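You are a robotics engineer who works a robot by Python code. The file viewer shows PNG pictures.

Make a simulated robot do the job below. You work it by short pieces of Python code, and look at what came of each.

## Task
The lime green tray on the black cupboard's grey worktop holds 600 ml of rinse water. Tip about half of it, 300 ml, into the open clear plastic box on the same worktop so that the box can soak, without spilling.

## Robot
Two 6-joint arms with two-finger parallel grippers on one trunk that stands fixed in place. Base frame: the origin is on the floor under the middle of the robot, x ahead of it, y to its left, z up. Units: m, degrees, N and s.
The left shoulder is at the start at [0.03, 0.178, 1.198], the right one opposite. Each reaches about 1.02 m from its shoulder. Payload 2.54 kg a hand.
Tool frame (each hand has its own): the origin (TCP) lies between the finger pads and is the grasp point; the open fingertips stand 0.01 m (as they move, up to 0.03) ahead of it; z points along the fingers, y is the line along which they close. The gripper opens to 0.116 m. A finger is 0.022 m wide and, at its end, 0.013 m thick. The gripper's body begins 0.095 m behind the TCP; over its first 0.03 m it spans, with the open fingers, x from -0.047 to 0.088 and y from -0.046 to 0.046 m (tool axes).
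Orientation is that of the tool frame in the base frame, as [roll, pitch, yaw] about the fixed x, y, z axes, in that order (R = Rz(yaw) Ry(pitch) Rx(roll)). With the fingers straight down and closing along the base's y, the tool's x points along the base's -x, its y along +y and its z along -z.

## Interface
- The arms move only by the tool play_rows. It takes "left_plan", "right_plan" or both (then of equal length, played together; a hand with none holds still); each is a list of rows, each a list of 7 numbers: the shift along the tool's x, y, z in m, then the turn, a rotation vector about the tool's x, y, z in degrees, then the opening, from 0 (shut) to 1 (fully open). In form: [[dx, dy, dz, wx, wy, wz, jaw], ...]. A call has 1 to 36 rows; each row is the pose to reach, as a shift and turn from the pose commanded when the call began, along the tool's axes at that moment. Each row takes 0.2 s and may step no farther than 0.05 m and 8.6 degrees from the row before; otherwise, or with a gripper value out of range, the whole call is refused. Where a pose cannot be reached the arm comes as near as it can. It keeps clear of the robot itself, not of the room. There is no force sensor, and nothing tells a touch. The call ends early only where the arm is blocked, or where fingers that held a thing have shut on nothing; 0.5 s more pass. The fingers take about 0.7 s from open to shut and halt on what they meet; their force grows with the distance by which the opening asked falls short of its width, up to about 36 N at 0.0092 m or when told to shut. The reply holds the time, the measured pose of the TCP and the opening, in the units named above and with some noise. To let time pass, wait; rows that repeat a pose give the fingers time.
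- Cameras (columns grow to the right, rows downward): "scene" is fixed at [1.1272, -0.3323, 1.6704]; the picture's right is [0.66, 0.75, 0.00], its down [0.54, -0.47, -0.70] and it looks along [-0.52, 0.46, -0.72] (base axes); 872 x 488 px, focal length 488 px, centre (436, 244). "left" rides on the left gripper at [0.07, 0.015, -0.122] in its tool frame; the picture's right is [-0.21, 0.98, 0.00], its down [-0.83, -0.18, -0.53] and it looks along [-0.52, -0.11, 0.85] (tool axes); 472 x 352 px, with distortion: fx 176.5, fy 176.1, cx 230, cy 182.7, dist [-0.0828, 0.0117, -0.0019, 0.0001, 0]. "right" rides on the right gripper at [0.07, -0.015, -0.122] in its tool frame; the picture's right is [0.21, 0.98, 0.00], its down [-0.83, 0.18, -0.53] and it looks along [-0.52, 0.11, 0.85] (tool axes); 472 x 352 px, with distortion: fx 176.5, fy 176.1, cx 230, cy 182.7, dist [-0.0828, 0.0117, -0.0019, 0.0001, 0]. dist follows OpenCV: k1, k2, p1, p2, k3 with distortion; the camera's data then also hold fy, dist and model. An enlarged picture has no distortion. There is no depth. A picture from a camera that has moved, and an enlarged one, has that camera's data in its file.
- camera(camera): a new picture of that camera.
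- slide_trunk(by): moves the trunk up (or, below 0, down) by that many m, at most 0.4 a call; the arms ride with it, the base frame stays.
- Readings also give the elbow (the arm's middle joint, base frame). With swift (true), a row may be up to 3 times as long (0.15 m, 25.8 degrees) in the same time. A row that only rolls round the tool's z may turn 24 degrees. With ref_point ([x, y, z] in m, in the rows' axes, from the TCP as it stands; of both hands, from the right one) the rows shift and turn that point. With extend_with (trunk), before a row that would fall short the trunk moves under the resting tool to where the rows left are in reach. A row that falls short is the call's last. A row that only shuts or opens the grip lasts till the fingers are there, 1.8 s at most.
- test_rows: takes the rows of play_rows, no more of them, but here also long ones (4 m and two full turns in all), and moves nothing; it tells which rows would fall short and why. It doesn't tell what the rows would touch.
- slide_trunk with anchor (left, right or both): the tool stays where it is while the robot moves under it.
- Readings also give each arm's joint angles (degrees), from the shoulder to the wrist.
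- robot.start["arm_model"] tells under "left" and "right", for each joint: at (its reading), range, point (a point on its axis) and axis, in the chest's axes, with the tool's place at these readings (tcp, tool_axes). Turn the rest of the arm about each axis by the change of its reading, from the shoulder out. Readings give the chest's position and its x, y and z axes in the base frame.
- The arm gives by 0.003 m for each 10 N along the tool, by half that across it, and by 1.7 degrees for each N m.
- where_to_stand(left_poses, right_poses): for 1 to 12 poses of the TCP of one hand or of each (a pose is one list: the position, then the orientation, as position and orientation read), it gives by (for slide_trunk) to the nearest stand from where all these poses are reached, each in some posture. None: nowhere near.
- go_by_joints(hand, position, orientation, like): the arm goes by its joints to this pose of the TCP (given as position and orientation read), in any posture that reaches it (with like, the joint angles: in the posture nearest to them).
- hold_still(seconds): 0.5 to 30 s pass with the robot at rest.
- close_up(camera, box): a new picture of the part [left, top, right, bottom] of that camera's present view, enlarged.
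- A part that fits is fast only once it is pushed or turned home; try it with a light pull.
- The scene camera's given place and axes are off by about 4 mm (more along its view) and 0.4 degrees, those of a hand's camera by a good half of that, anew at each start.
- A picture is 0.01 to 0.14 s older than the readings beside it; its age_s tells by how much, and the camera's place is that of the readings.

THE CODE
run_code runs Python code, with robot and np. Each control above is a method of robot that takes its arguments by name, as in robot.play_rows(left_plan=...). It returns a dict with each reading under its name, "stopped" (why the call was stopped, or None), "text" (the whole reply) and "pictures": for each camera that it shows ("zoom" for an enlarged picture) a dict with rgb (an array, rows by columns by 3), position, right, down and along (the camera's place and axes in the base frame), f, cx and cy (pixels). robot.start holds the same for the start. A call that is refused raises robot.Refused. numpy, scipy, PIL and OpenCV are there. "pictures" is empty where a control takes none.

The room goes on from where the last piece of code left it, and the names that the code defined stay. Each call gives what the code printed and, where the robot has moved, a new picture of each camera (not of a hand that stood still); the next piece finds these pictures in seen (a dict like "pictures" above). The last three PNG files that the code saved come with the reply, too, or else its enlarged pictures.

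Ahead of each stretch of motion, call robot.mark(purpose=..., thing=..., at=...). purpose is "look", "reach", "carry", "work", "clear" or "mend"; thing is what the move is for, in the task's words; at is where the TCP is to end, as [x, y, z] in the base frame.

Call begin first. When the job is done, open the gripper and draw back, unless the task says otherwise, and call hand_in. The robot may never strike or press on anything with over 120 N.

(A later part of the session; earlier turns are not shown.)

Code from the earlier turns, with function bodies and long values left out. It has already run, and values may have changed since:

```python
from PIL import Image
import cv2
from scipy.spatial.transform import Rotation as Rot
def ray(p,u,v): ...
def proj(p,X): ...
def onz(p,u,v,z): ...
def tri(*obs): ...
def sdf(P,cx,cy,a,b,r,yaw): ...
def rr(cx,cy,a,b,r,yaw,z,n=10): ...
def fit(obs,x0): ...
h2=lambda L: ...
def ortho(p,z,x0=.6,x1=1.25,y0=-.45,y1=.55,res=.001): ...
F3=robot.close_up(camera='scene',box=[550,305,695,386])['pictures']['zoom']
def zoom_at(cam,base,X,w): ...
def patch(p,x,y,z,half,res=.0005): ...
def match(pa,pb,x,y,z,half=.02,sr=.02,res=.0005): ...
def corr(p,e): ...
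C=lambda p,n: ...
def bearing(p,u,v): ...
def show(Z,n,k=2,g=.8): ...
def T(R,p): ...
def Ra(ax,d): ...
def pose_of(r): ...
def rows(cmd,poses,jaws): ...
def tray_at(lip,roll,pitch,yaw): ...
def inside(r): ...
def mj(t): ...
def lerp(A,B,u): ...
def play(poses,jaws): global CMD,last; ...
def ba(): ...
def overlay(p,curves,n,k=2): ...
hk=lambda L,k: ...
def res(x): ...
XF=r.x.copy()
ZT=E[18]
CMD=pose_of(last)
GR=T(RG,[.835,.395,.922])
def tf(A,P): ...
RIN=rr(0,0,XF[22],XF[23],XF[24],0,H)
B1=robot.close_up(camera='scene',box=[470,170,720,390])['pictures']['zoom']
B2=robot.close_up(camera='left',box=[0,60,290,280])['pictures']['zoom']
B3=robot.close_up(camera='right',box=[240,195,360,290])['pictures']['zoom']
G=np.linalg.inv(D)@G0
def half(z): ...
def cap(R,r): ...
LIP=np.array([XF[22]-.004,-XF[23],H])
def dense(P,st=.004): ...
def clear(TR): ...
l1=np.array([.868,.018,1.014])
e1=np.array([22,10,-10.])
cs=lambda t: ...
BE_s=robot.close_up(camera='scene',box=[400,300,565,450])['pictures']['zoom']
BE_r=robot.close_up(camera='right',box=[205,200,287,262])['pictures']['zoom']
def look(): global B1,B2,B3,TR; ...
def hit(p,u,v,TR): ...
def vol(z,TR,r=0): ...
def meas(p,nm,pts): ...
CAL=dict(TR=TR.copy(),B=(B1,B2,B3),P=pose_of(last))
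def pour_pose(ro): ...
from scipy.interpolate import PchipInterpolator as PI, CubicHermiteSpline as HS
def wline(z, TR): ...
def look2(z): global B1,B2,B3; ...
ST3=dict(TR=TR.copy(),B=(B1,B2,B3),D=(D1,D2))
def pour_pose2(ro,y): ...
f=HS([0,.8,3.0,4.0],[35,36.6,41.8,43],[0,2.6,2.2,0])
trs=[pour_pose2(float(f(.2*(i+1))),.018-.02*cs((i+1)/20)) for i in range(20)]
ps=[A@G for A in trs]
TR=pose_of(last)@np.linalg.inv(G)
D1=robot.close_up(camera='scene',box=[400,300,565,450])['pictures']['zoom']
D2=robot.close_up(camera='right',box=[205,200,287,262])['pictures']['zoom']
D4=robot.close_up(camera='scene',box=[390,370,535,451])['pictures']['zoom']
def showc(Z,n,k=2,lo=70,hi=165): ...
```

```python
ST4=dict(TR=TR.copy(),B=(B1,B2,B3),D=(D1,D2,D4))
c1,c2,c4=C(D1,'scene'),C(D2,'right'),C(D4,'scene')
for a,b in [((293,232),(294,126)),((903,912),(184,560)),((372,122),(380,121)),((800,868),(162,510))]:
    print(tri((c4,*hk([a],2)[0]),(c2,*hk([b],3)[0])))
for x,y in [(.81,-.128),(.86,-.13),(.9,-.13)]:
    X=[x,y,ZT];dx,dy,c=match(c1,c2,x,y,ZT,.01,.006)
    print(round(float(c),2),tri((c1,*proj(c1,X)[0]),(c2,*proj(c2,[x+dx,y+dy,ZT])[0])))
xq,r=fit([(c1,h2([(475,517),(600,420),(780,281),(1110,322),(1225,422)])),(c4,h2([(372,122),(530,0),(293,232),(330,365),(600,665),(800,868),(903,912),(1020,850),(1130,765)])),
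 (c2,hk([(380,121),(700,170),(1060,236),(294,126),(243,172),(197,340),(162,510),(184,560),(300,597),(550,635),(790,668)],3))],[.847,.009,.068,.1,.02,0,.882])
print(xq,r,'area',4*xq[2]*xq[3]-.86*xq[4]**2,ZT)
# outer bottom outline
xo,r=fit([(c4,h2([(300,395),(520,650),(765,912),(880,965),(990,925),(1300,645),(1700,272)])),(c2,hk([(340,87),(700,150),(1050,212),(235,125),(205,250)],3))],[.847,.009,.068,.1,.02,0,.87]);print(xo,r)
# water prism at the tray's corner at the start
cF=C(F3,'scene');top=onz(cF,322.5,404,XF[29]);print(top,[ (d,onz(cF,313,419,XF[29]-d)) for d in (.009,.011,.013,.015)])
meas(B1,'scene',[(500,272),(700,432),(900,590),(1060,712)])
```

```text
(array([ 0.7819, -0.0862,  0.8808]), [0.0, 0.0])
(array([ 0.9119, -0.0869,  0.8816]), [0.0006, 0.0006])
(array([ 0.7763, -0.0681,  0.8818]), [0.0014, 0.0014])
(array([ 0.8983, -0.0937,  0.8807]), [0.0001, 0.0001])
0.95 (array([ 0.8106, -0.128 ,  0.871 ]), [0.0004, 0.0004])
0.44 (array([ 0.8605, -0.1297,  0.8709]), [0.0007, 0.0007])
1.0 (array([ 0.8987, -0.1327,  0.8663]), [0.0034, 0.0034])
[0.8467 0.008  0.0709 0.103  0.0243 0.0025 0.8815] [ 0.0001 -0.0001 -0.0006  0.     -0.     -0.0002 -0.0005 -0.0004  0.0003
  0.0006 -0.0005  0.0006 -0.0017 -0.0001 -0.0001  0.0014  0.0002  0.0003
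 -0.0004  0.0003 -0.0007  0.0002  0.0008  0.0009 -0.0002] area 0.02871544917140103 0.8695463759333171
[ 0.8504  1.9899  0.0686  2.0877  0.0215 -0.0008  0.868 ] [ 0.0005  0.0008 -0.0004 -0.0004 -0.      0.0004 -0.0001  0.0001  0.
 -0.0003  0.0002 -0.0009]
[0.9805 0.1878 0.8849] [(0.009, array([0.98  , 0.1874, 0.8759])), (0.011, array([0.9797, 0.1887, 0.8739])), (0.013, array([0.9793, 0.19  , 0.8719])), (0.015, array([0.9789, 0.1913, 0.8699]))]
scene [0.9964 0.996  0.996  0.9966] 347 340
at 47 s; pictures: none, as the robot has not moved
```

```python
def wallimg(p,side):
    zs=np.arange(.90,.86,-.0001)
    if side in('near','far'):
        ss=np.arange(-.06,.02,.0002);Z_,Y_=np.meshgrid(zs,ss,indexing='ij')
        X_=.8467+(1 if side=='far' else -1)*(.0705+(Z_-.8815)*.085)
    uv=proj(p,np.c_[X_.ravel(),Y_.ravel(),Z_.ravel()]).astype(np.float32)
    im=cv2.remap(p['rgb'],uv[:,0].reshape(X_.shape),uv[:,1].reshape(X_.shape),cv2.INTER_CUBIC).astype(float)
    im[:,300:]=im.mean(1,keepdims=True)
    lo,hi=np.percentile(im,[1,99.5]);im=np.ascontiguousarray(np.clip((im-lo)/(hi-lo)*255,0,255).astype(np.uint8))
    for k in range(0,400,10):
        cv2.line(im,(385 if k%50 else 370,k),(399,k),(255,0,0),1)
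        if k%50==0: cv2.putText(im,'%d'%(900-k/10),(330,k+4),0,.45,(255,0,0),1)
    return im
N1=robot.close_up(camera='scene',box=[390,320,535,401])['pictures']['zoom']
N2=robot.close_up(camera='right',box=[205,200,287,262])['pictures']['zoom']
print(N2['position'],ST3['D'][1]['position'],D2['position'],N2['f'])
Image.fromarray(np.vstack([np.hstack([wallimg(C(p,'scene'),'near') for p in(BE_s,CAL['B'][0],ST3['D'][0],N1)]),
 np.hstack([wallimg(C(p,'right'),'far') for p in(BE_r,CAL['B'][2],ST3['D'][1],N2)]),
 np.hstack([wallimg(C(p,'right'),'near') for p in(BE_r,CAL['B'][2],ST3['D'][1],N2)])])).save('a.png')
showc(N1,'b');showc(N2,'c',3)
```

```text
[ 0.4001 -0.1411  1.3369] [ 0.4002 -0.1408  1.3369] [ 0.4001 -0.1411  1.3369] 960.8
at 51 s; pictures: a.png, b.png, c.png
```

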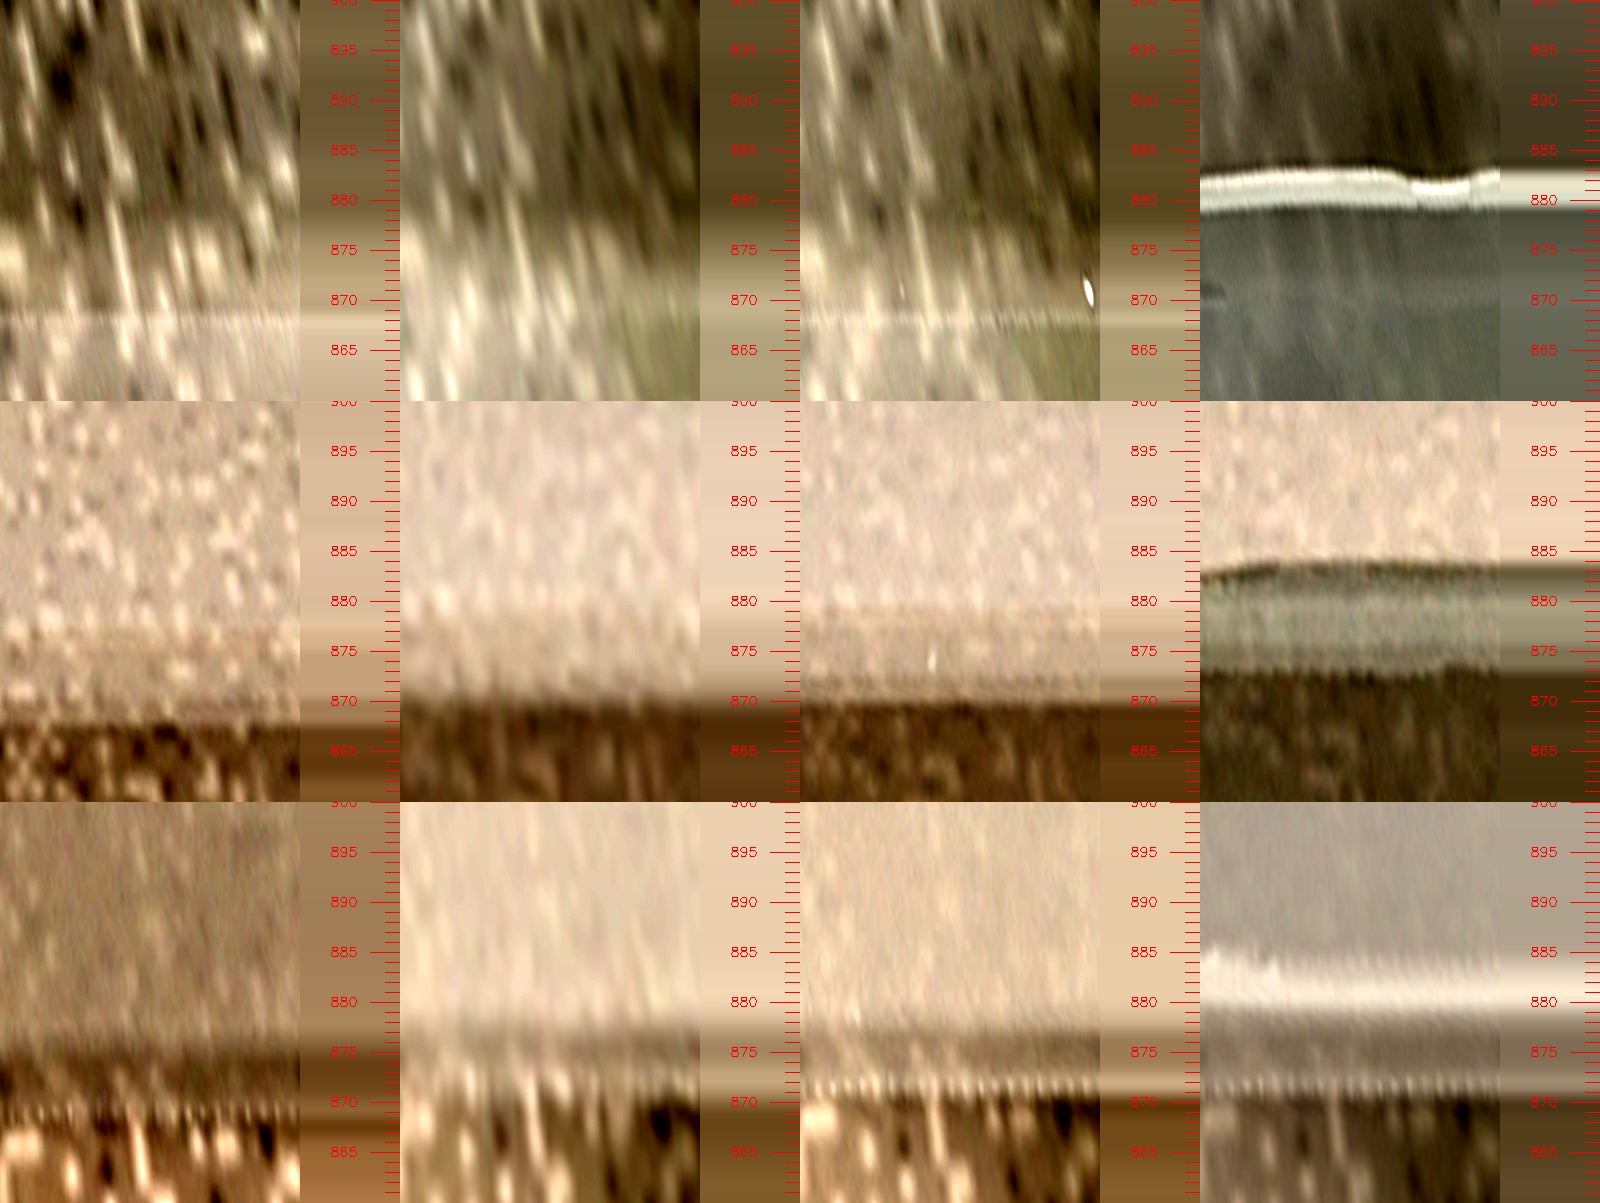

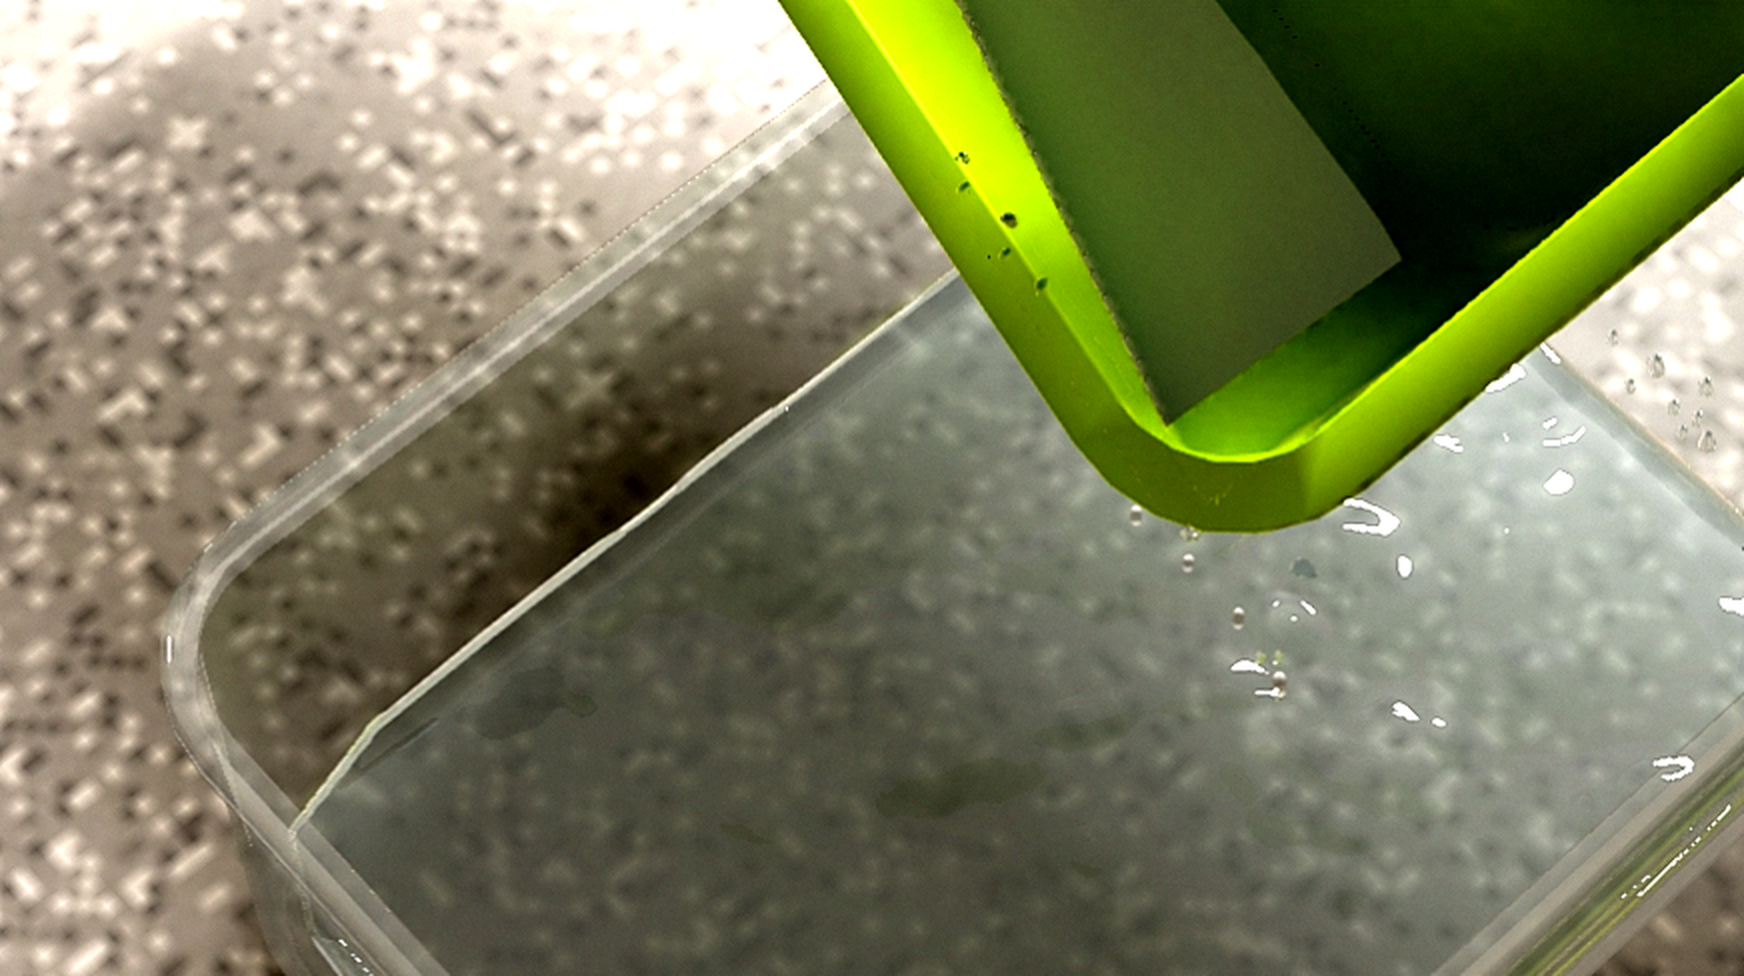

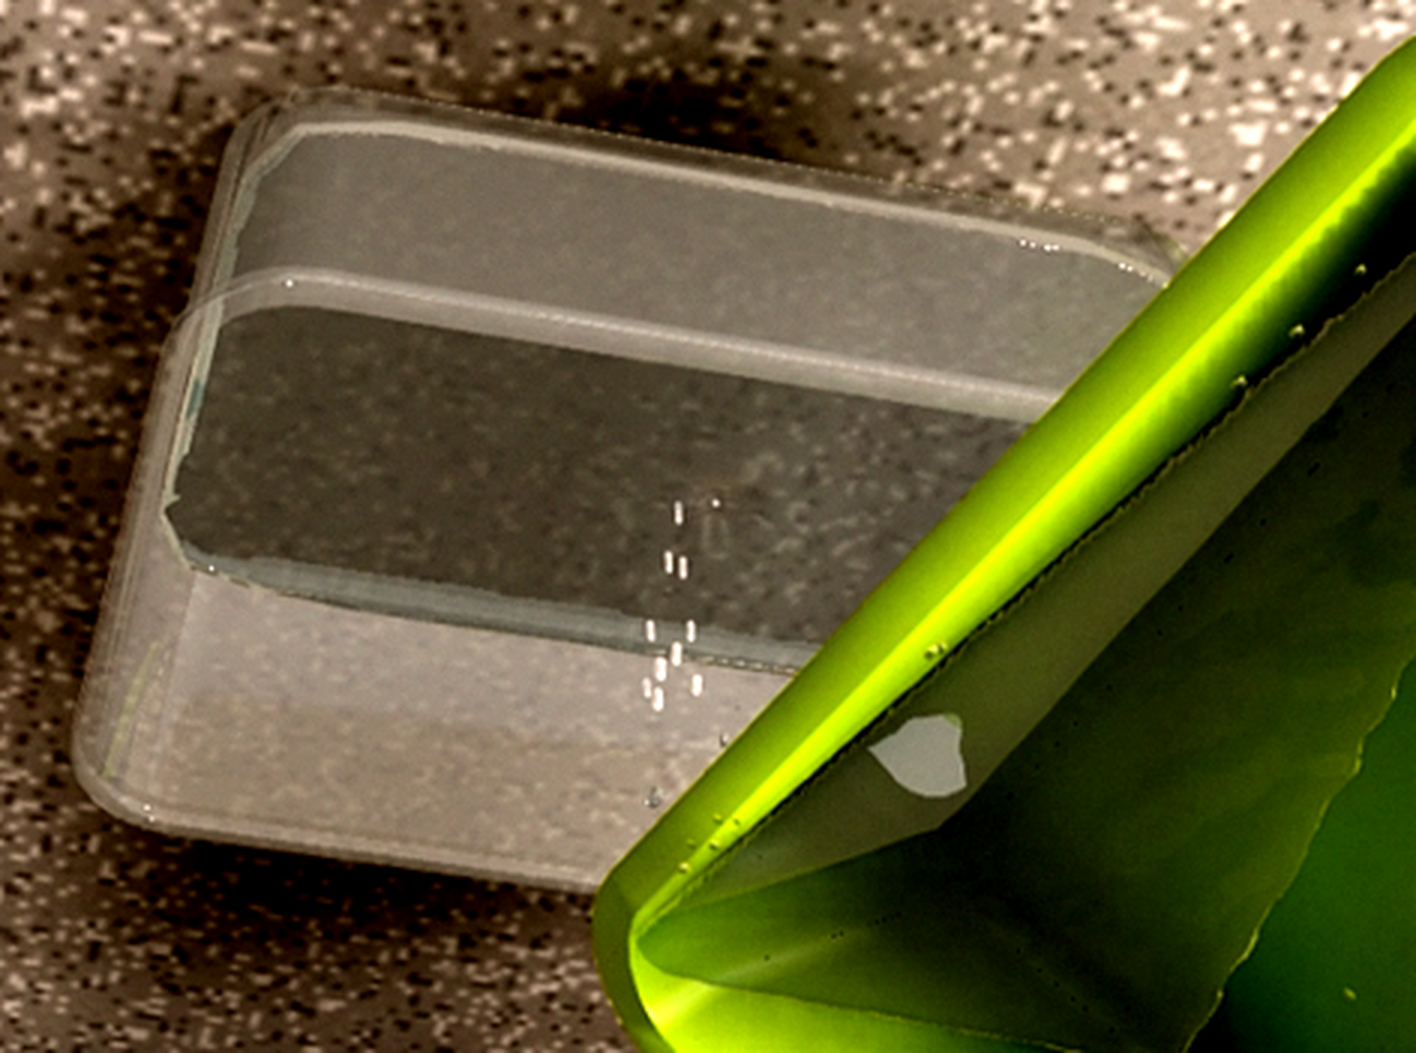

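```python
trs=[pour_pose2(43+4.0*cs((i+1)/12),-.002) for i in range(12)]
print(min(clear(A) for A in trs));ps=[A@G for A in trs]
robot.mark(purpose='work',thing='rinse water into the clear plastic box',at=ps[-1][:3,3].tolist())
play(ps,0)
TR=pose_of(last)@np.linalg.inv(G)
print('tray',Rot.from_matrix(TR[:3,:3]).as_euler('xyz',degrees=True),cap(TR[:3,:3],.02),tf(TR,RIN)[:,2].min())
```

```text
0.016405568846510385
t: 53.9
left_position: [0.7741, 0.1889, 1.1496]
left_orientation: [143.2, 9.1, 155.9]
left_width: 0.003
left_joint angles: [-9.6, 45.1, 0.0, 108.1, -34.9, 73.9, -6.3]
left_elbow: [0.2773, 0.1344, 1.4465]
right_position: [0.47, -0.1263, 1.213]
right_orientation: [180.0, 0.0, 180.0]
right_width: 0.1158
right_joint angles: [-6.8, 3.9, 0.0, 105.9, 0.0, 89.9, 6.8]
right_elbow: [0.0544, -0.176, 1.5535]
left joints allow a turn about the tool's z of: [160.0, -170.0]
trunk travel left (down, up): [-0.246, 0.294]
chest position: [0.0025, -0.0013, 1.1965]
chest axes: [[1.0, 0.0, -0.0036], [0.0, 1.0, 0.0001], [0.0036, -0.0001, 1.0]]
off [-0.0004 -0.0004 -0.0005] [-0.3415  0.152   0.2544]
tray [46.6318 10.091  -9.8098] 240.9545751670236 0.9908524543976588
at 54 s; pictures: scene, left
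```

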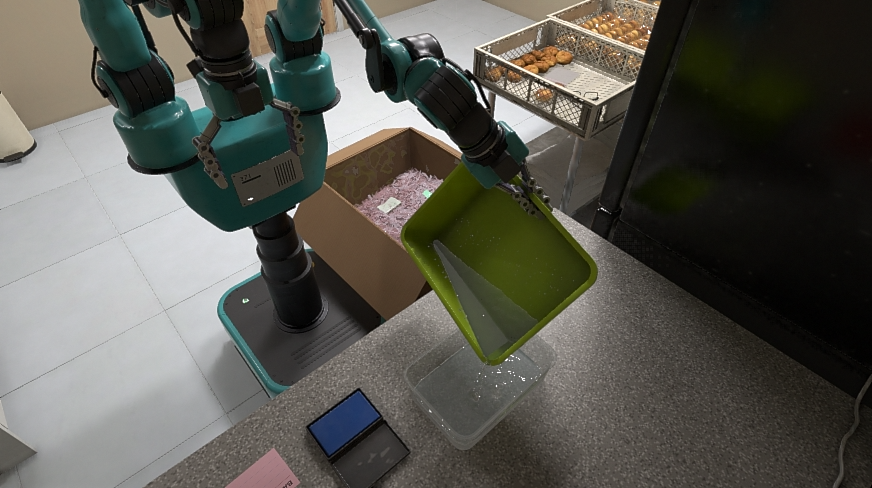

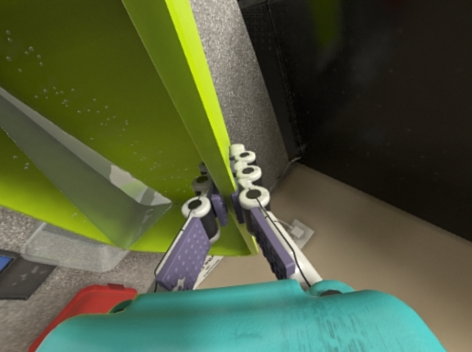

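```python
N1=robot.close_up(camera='scene',box=[390,320,535,401])['pictures']['zoom']
N2=robot.close_up(camera='right',box=[205,200,287,262])['pictures']['zoom']
B1=robot.close_up(camera='scene',box=[400,215,620,370])['pictures']['zoom']
Image.fromarray(np.hstack([wallimg(C(N1,'scene'),'near'),wallimg(C(N2,'right'),'far'),wallimg(C(N2,'right'),'near')])).save('a.png')
overlay(C(B1,'scene'),[(tf(TR,RIN),(255,0,0)),(wline(tf(TR,RIN)[:,2].min(),TR),(0,0,255))],'b',2);showc(N2,'c',3)
```

```text
at 59 s; pictures: a.png, b.png, c.png
```

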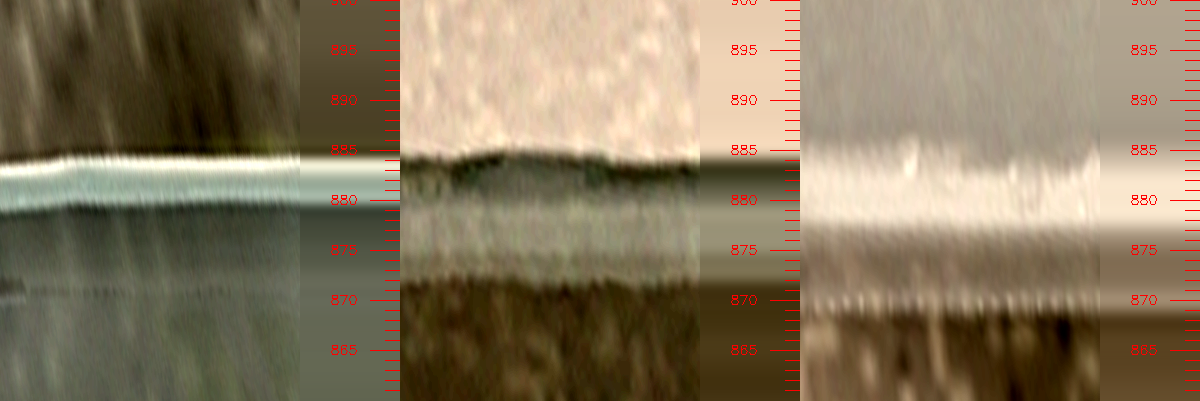

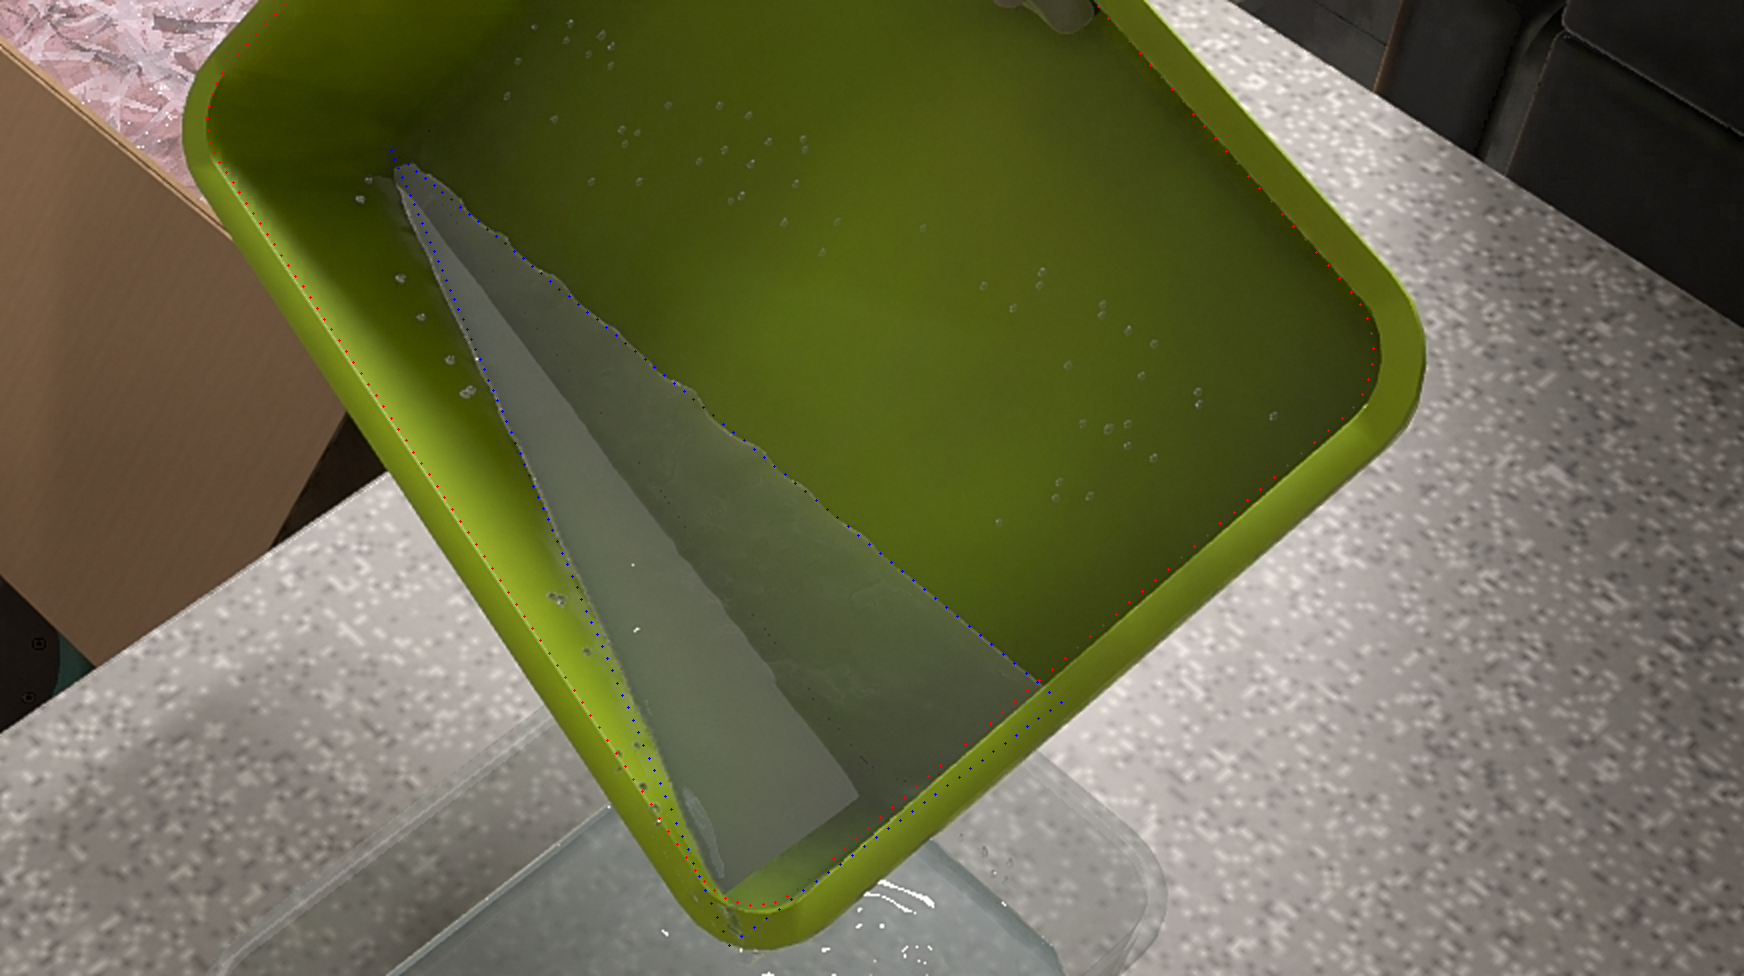

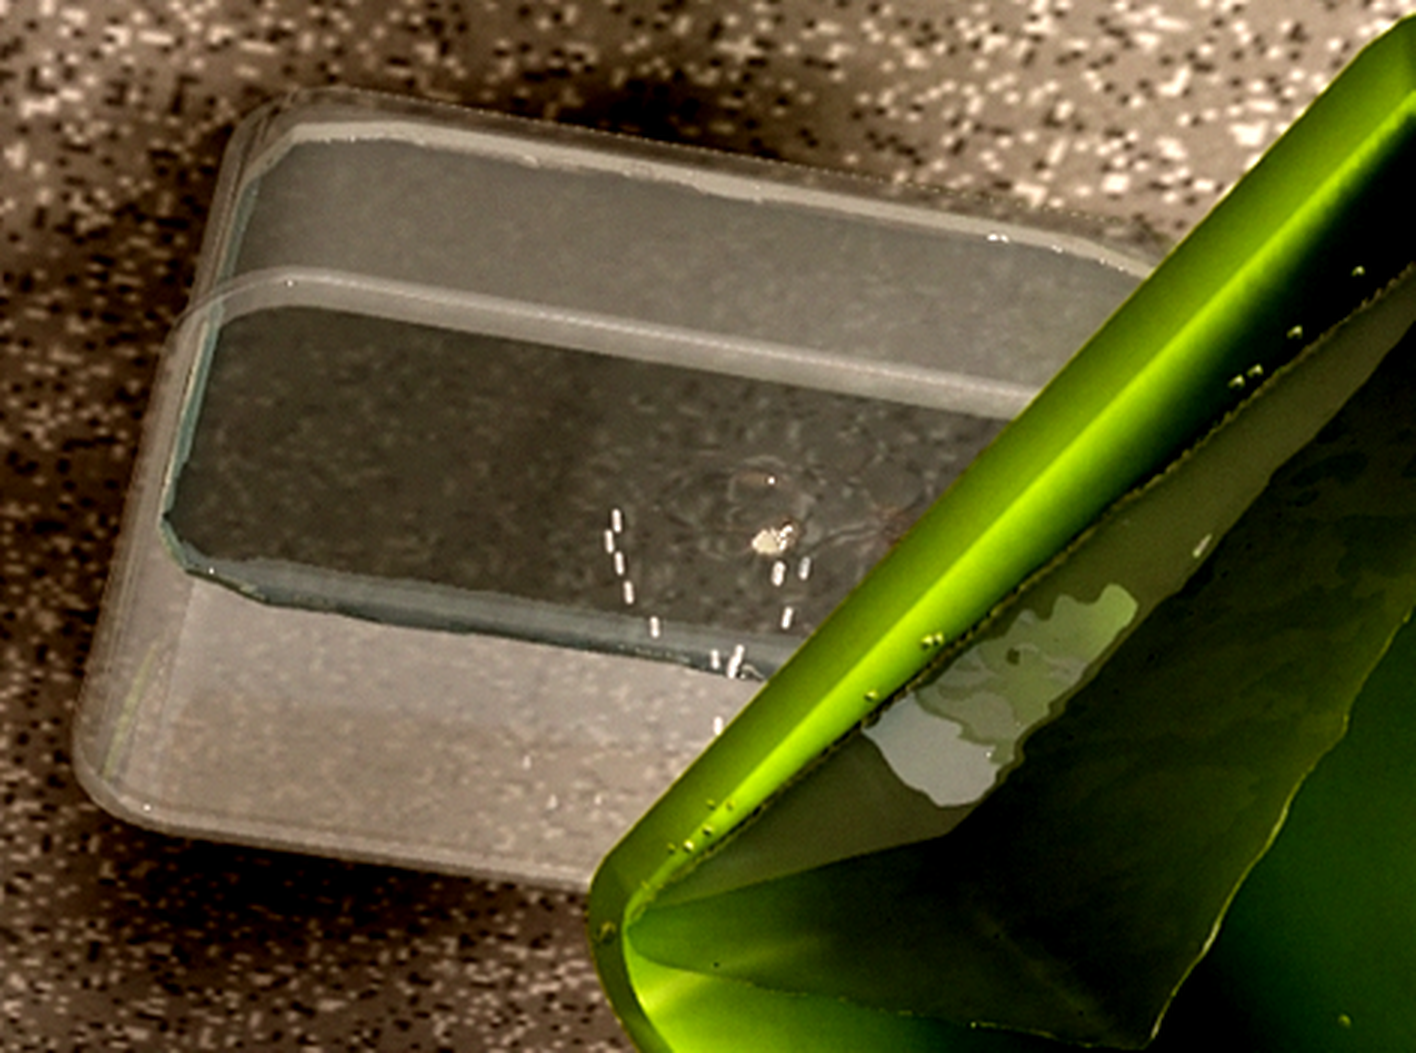

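```python
n=22;trs=[pour_pose2(47-25*cs((i+1)/n),-.002+.02*cs((i+1)/n)) for i in range(n)];ps=[A@G for A in trs]
robot.mark(purpose='work',thing='lime green tray',at=ps[-1][:3,3].tolist())
play(ps,0);look()
```

```text
t: 63.7
left_position: [0.7691, 0.2533, 1.0899]
left_orientation: [167.5, 13.4, 164.8]
left_width: 0.003
left_joint angles: [3.3, 47.4, 0.0, 109.9, -8.1, 73.3, -15.8]
left_elbow: [0.2876, 0.1919, 1.441]
right_position: [0.47, -0.1257, 1.2145]
right_orientation: [180.0, 0.0, 180.0]
right_width: 0.1158
right_joint angles: [-6.8, 3.9, 0.0, 105.9, 0.0, 89.9, 6.8]
right_elbow: [0.0544, -0.176, 1.5535]
left joints allow a turn about the tool's z of: [150.0, -180.0]
trunk travel left (down, up): [-0.246, 0.294]
chest position: [0.0026, -0.0008, 1.1965]
chest axes: [[1.0, 0.0, -0.0037], [0.0, 1.0, -0.0004], [0.0037, 0.0004, 1.0]]
off [ 0.0019 -0.0001 -0.0019] [ 0.0347 -0.071  -0.0711]
tray [ 22.0472   9.9361 -10.0629] lip [0.8697 0.0178 1.0121]
at 64 s; pictures: scene, left, a.png, b.png, c.png
```

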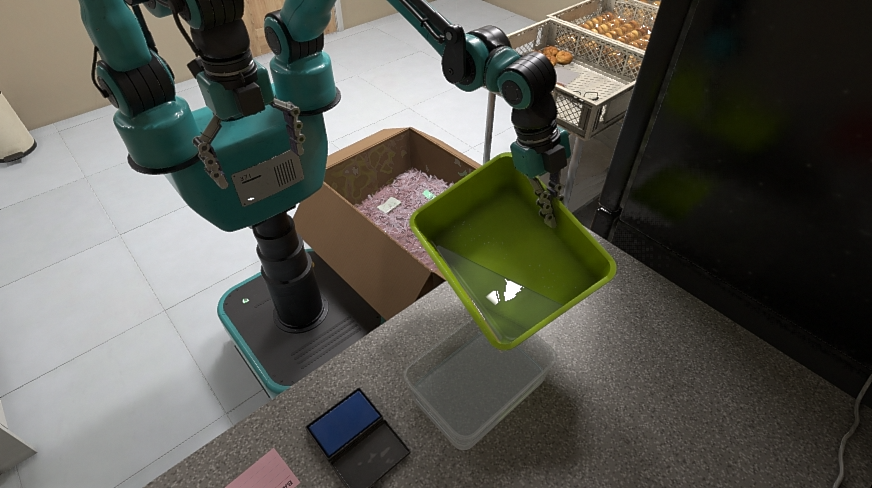

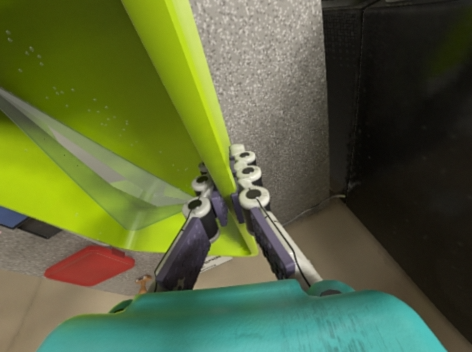

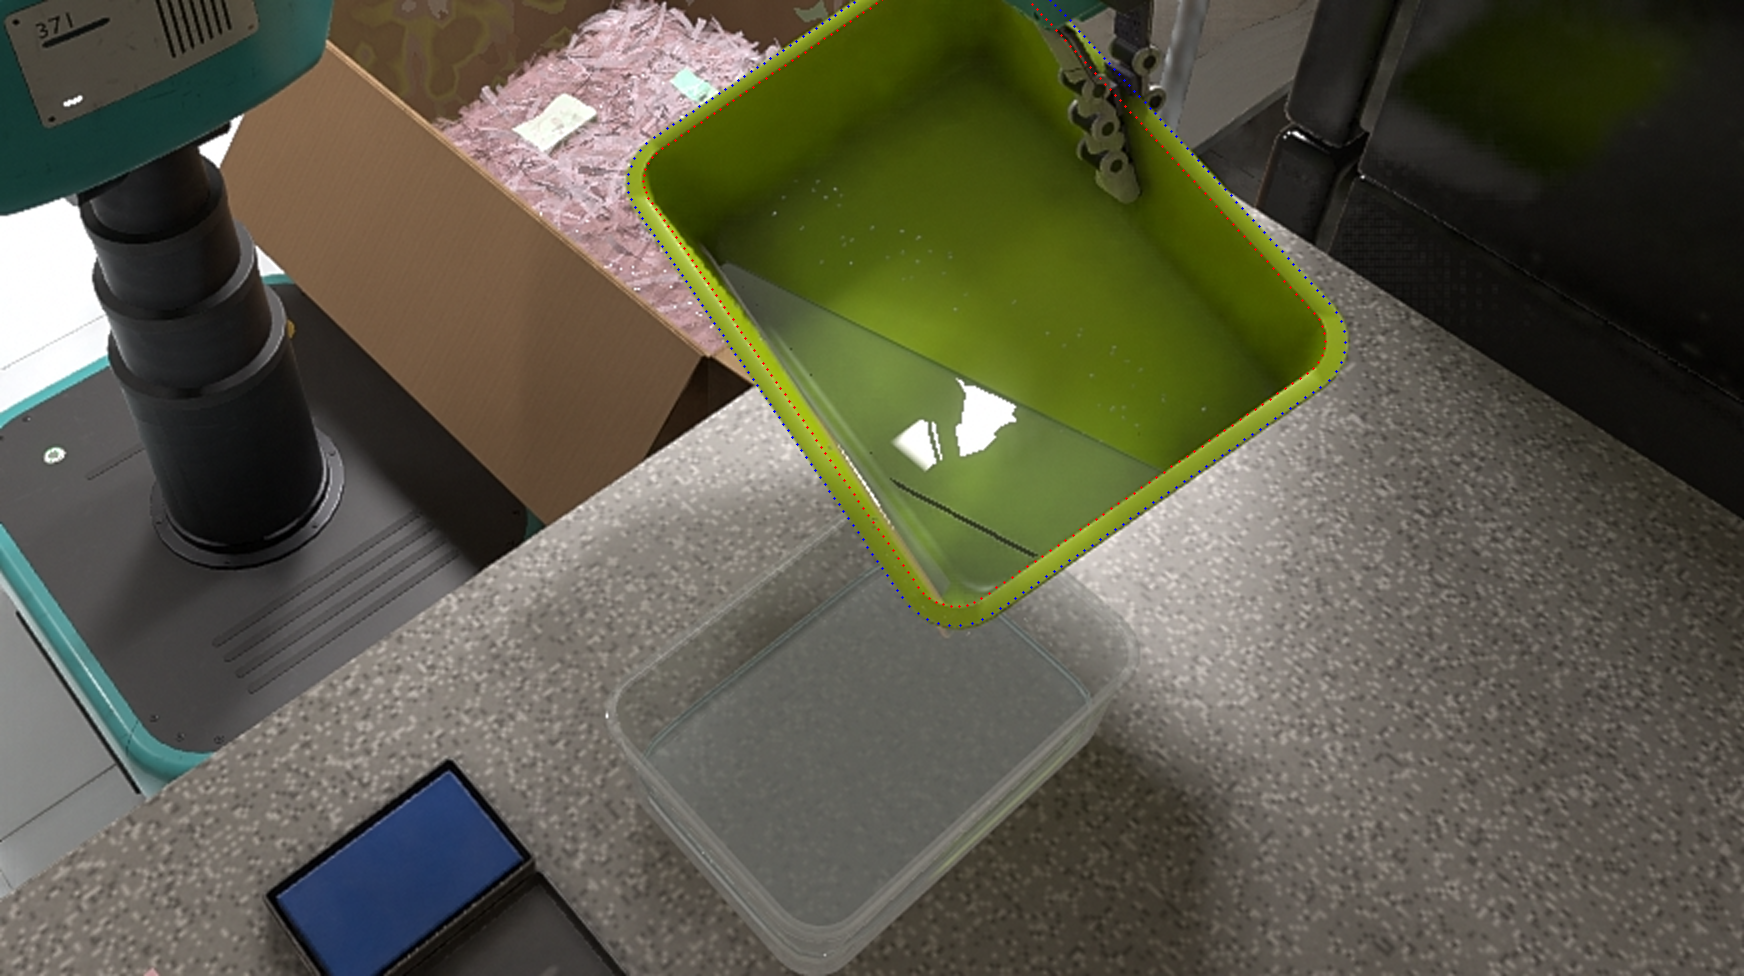

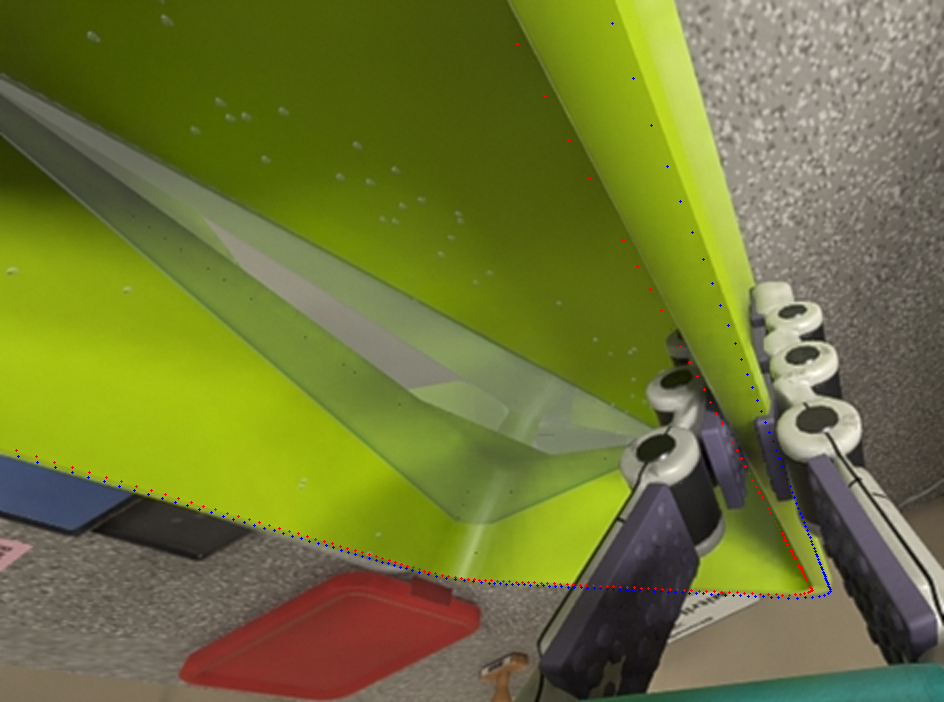

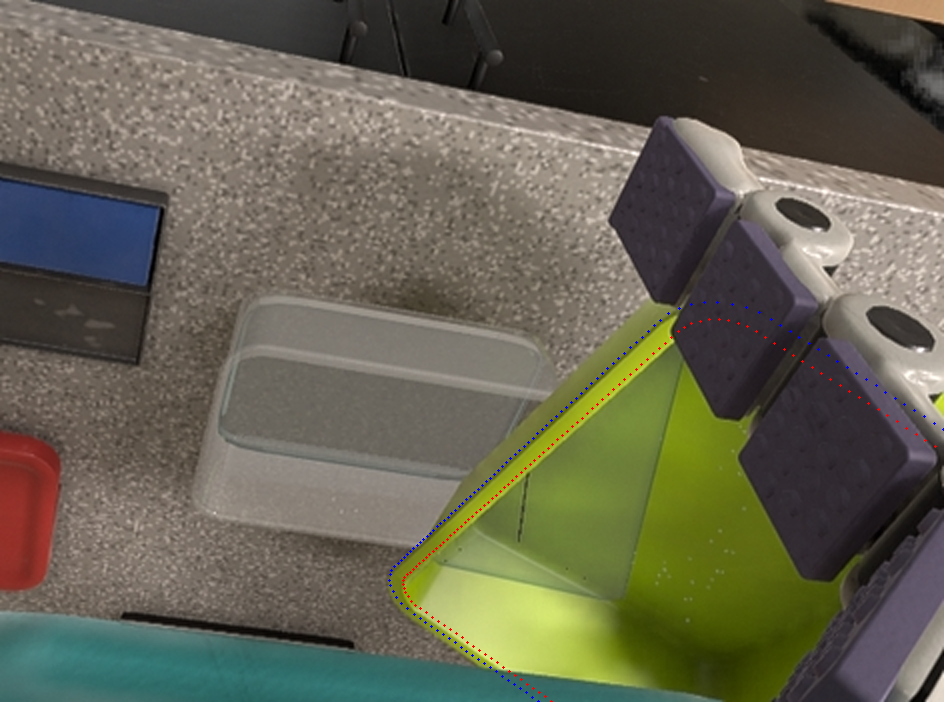

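```python
meas(B1,'scene',[(740,267),(800,296),(900,345),(1050,417),(1158,469)])
meas(B2,'left',[(10,78),(200,181),(400,290),(600,399)])
meas(B2,'left',[(0,132),(200,301),(420,487)]);meas(B2,'left',[(520,514),(615,476)])
meas(B3,'right',[(450,567),(530,583),(615,599)]);meas(B3,'right',[(627,590),(655,475),(680,370)])
N1=robot.close_up(camera='scene',box=[400,300,565,450])['pictures']['zoom']
N2=robot.close_up(camera='right',box=[205,200,287,262])['pictures']['zoom']
Image.fromarray(np.hstack([wallimg(C(N1,'scene'),'near'),wallimg(C(N2,'right'),'far'),wallimg(C(N2,'right'),'near')])).save('a.png')
showc(N1,'b',2,50,200);showc(N2,'c',3)
```

```text
scene [0.9882 0.9886 0.9891 0.99   0.9906] 284 279
left [0.9885 0.9889 0.9895 0.9903] 284 280
left [0.989  0.9887 0.9882] 272 267
left [0.9916 0.9932] 348 343
right [0.9928 0.9919 0.9904] 332 328
right [0.9913 0.99   0.989 ] 299 294
at 64 s; pictures: a.png, b.png, c.png
```

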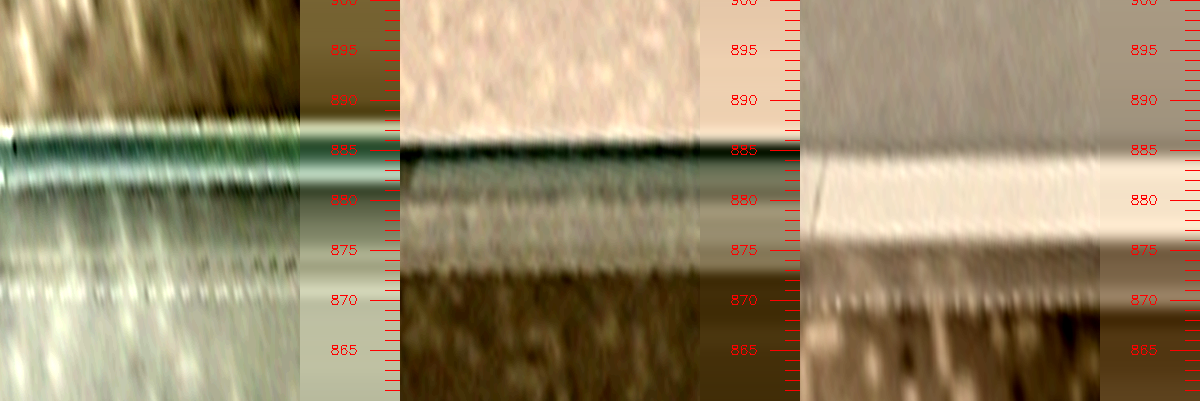

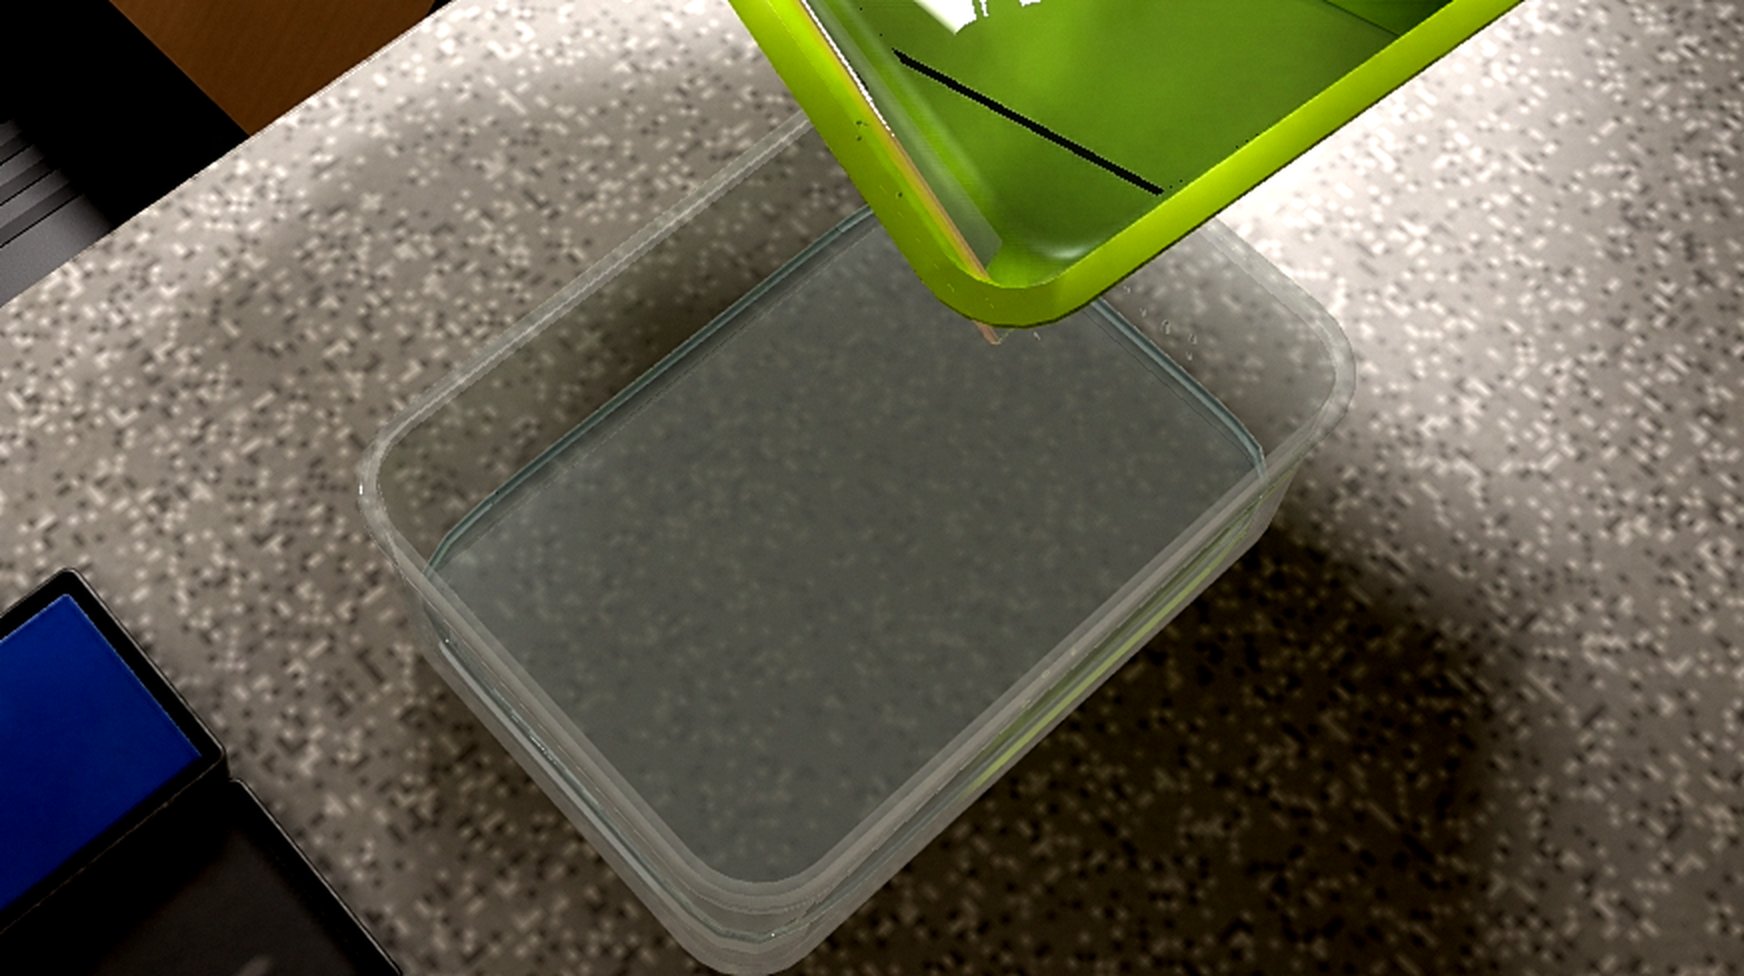

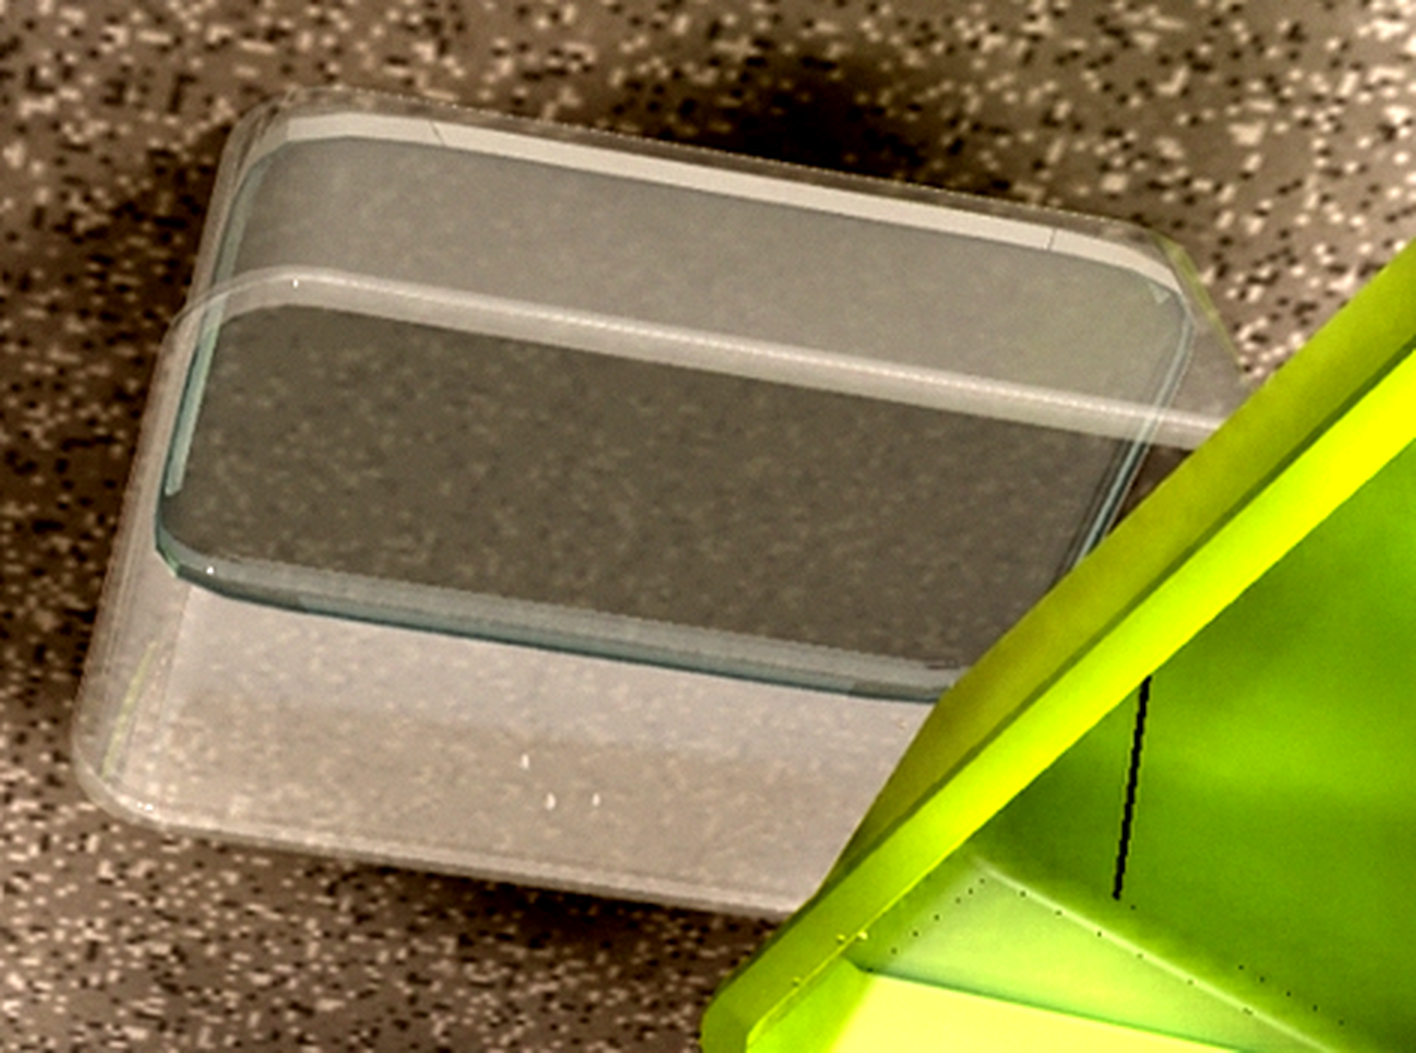

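```python
DN=GR.copy();DN[2,3]+=.012
TRb=DN@np.linalg.inv(G);lb=tf(TRb,LIP);eb=Rot.from_matrix(TRb[:3,:3]).as_euler('xyz',degrees=True)
n=36;trs=[]
for i in range(n):
    t=(i+1)/n;u=cs((t-.05)/.7)
    l=l1+(lb-l1)*u;l[2]=l1[2]+(1.048-l1[2])*cs(t/.35)+(lb[2]-1.048)*cs((t-.54)/.46)
    e=e1+(eb-e1)*[cs(t/.62),cs(t/.5),u];trs.append(tray_at(l,*e))
cl=min(clear(A) for A in trs);ps=[A@G for A in trs]
t=robot.test_rows(left_plan=rows(CMD,ps,0))['text'];print(cl,t)
if cl>.014 and 'every row' in t:
    robot.mark(purpose='carry',thing='lime green tray',at=GR[:3,3].tolist())
    play(ps,0)
```

```text
0.01741767801592506 every row is in reach
t: 71.9
left_position: [0.8361, 0.3951, 0.9337]
left_orientation: [-170.0, 23.6, -176.1]
left_width: 0.003
left_joint angles: [19.7, 76.1, 0.0, 112.1, 16.8, 70.4, -20.8]
left_elbow: [0.3528, 0.2945, 1.2829]
right_position: [0.4705, -0.1245, 1.2135]
right_orientation: [-179.9, 0.0, 180.0]
right_width: 0.1158
right_joint angles: [-6.8, 3.8, 0.0, 105.9, 0.0, 89.9, 6.8]
right_elbow: [0.0544, -0.176, 1.5535]
left joints allow a turn about the tool's z of: [150.0, -190.0]
trunk travel left (down, up): [-0.246, 0.294]
chest position: [0.0052, 0.0016, 1.1977]
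chest axes: [[1.0, 0.0, -0.0039], [0.0, 1.0, -0.0011], [0.0039, 0.0011, 1.0]]
off [ 0.0011  0.0001 -0.0003] [-0.156   0.0758 -0.15  ]
at 72 s; pictures: scene, left
```

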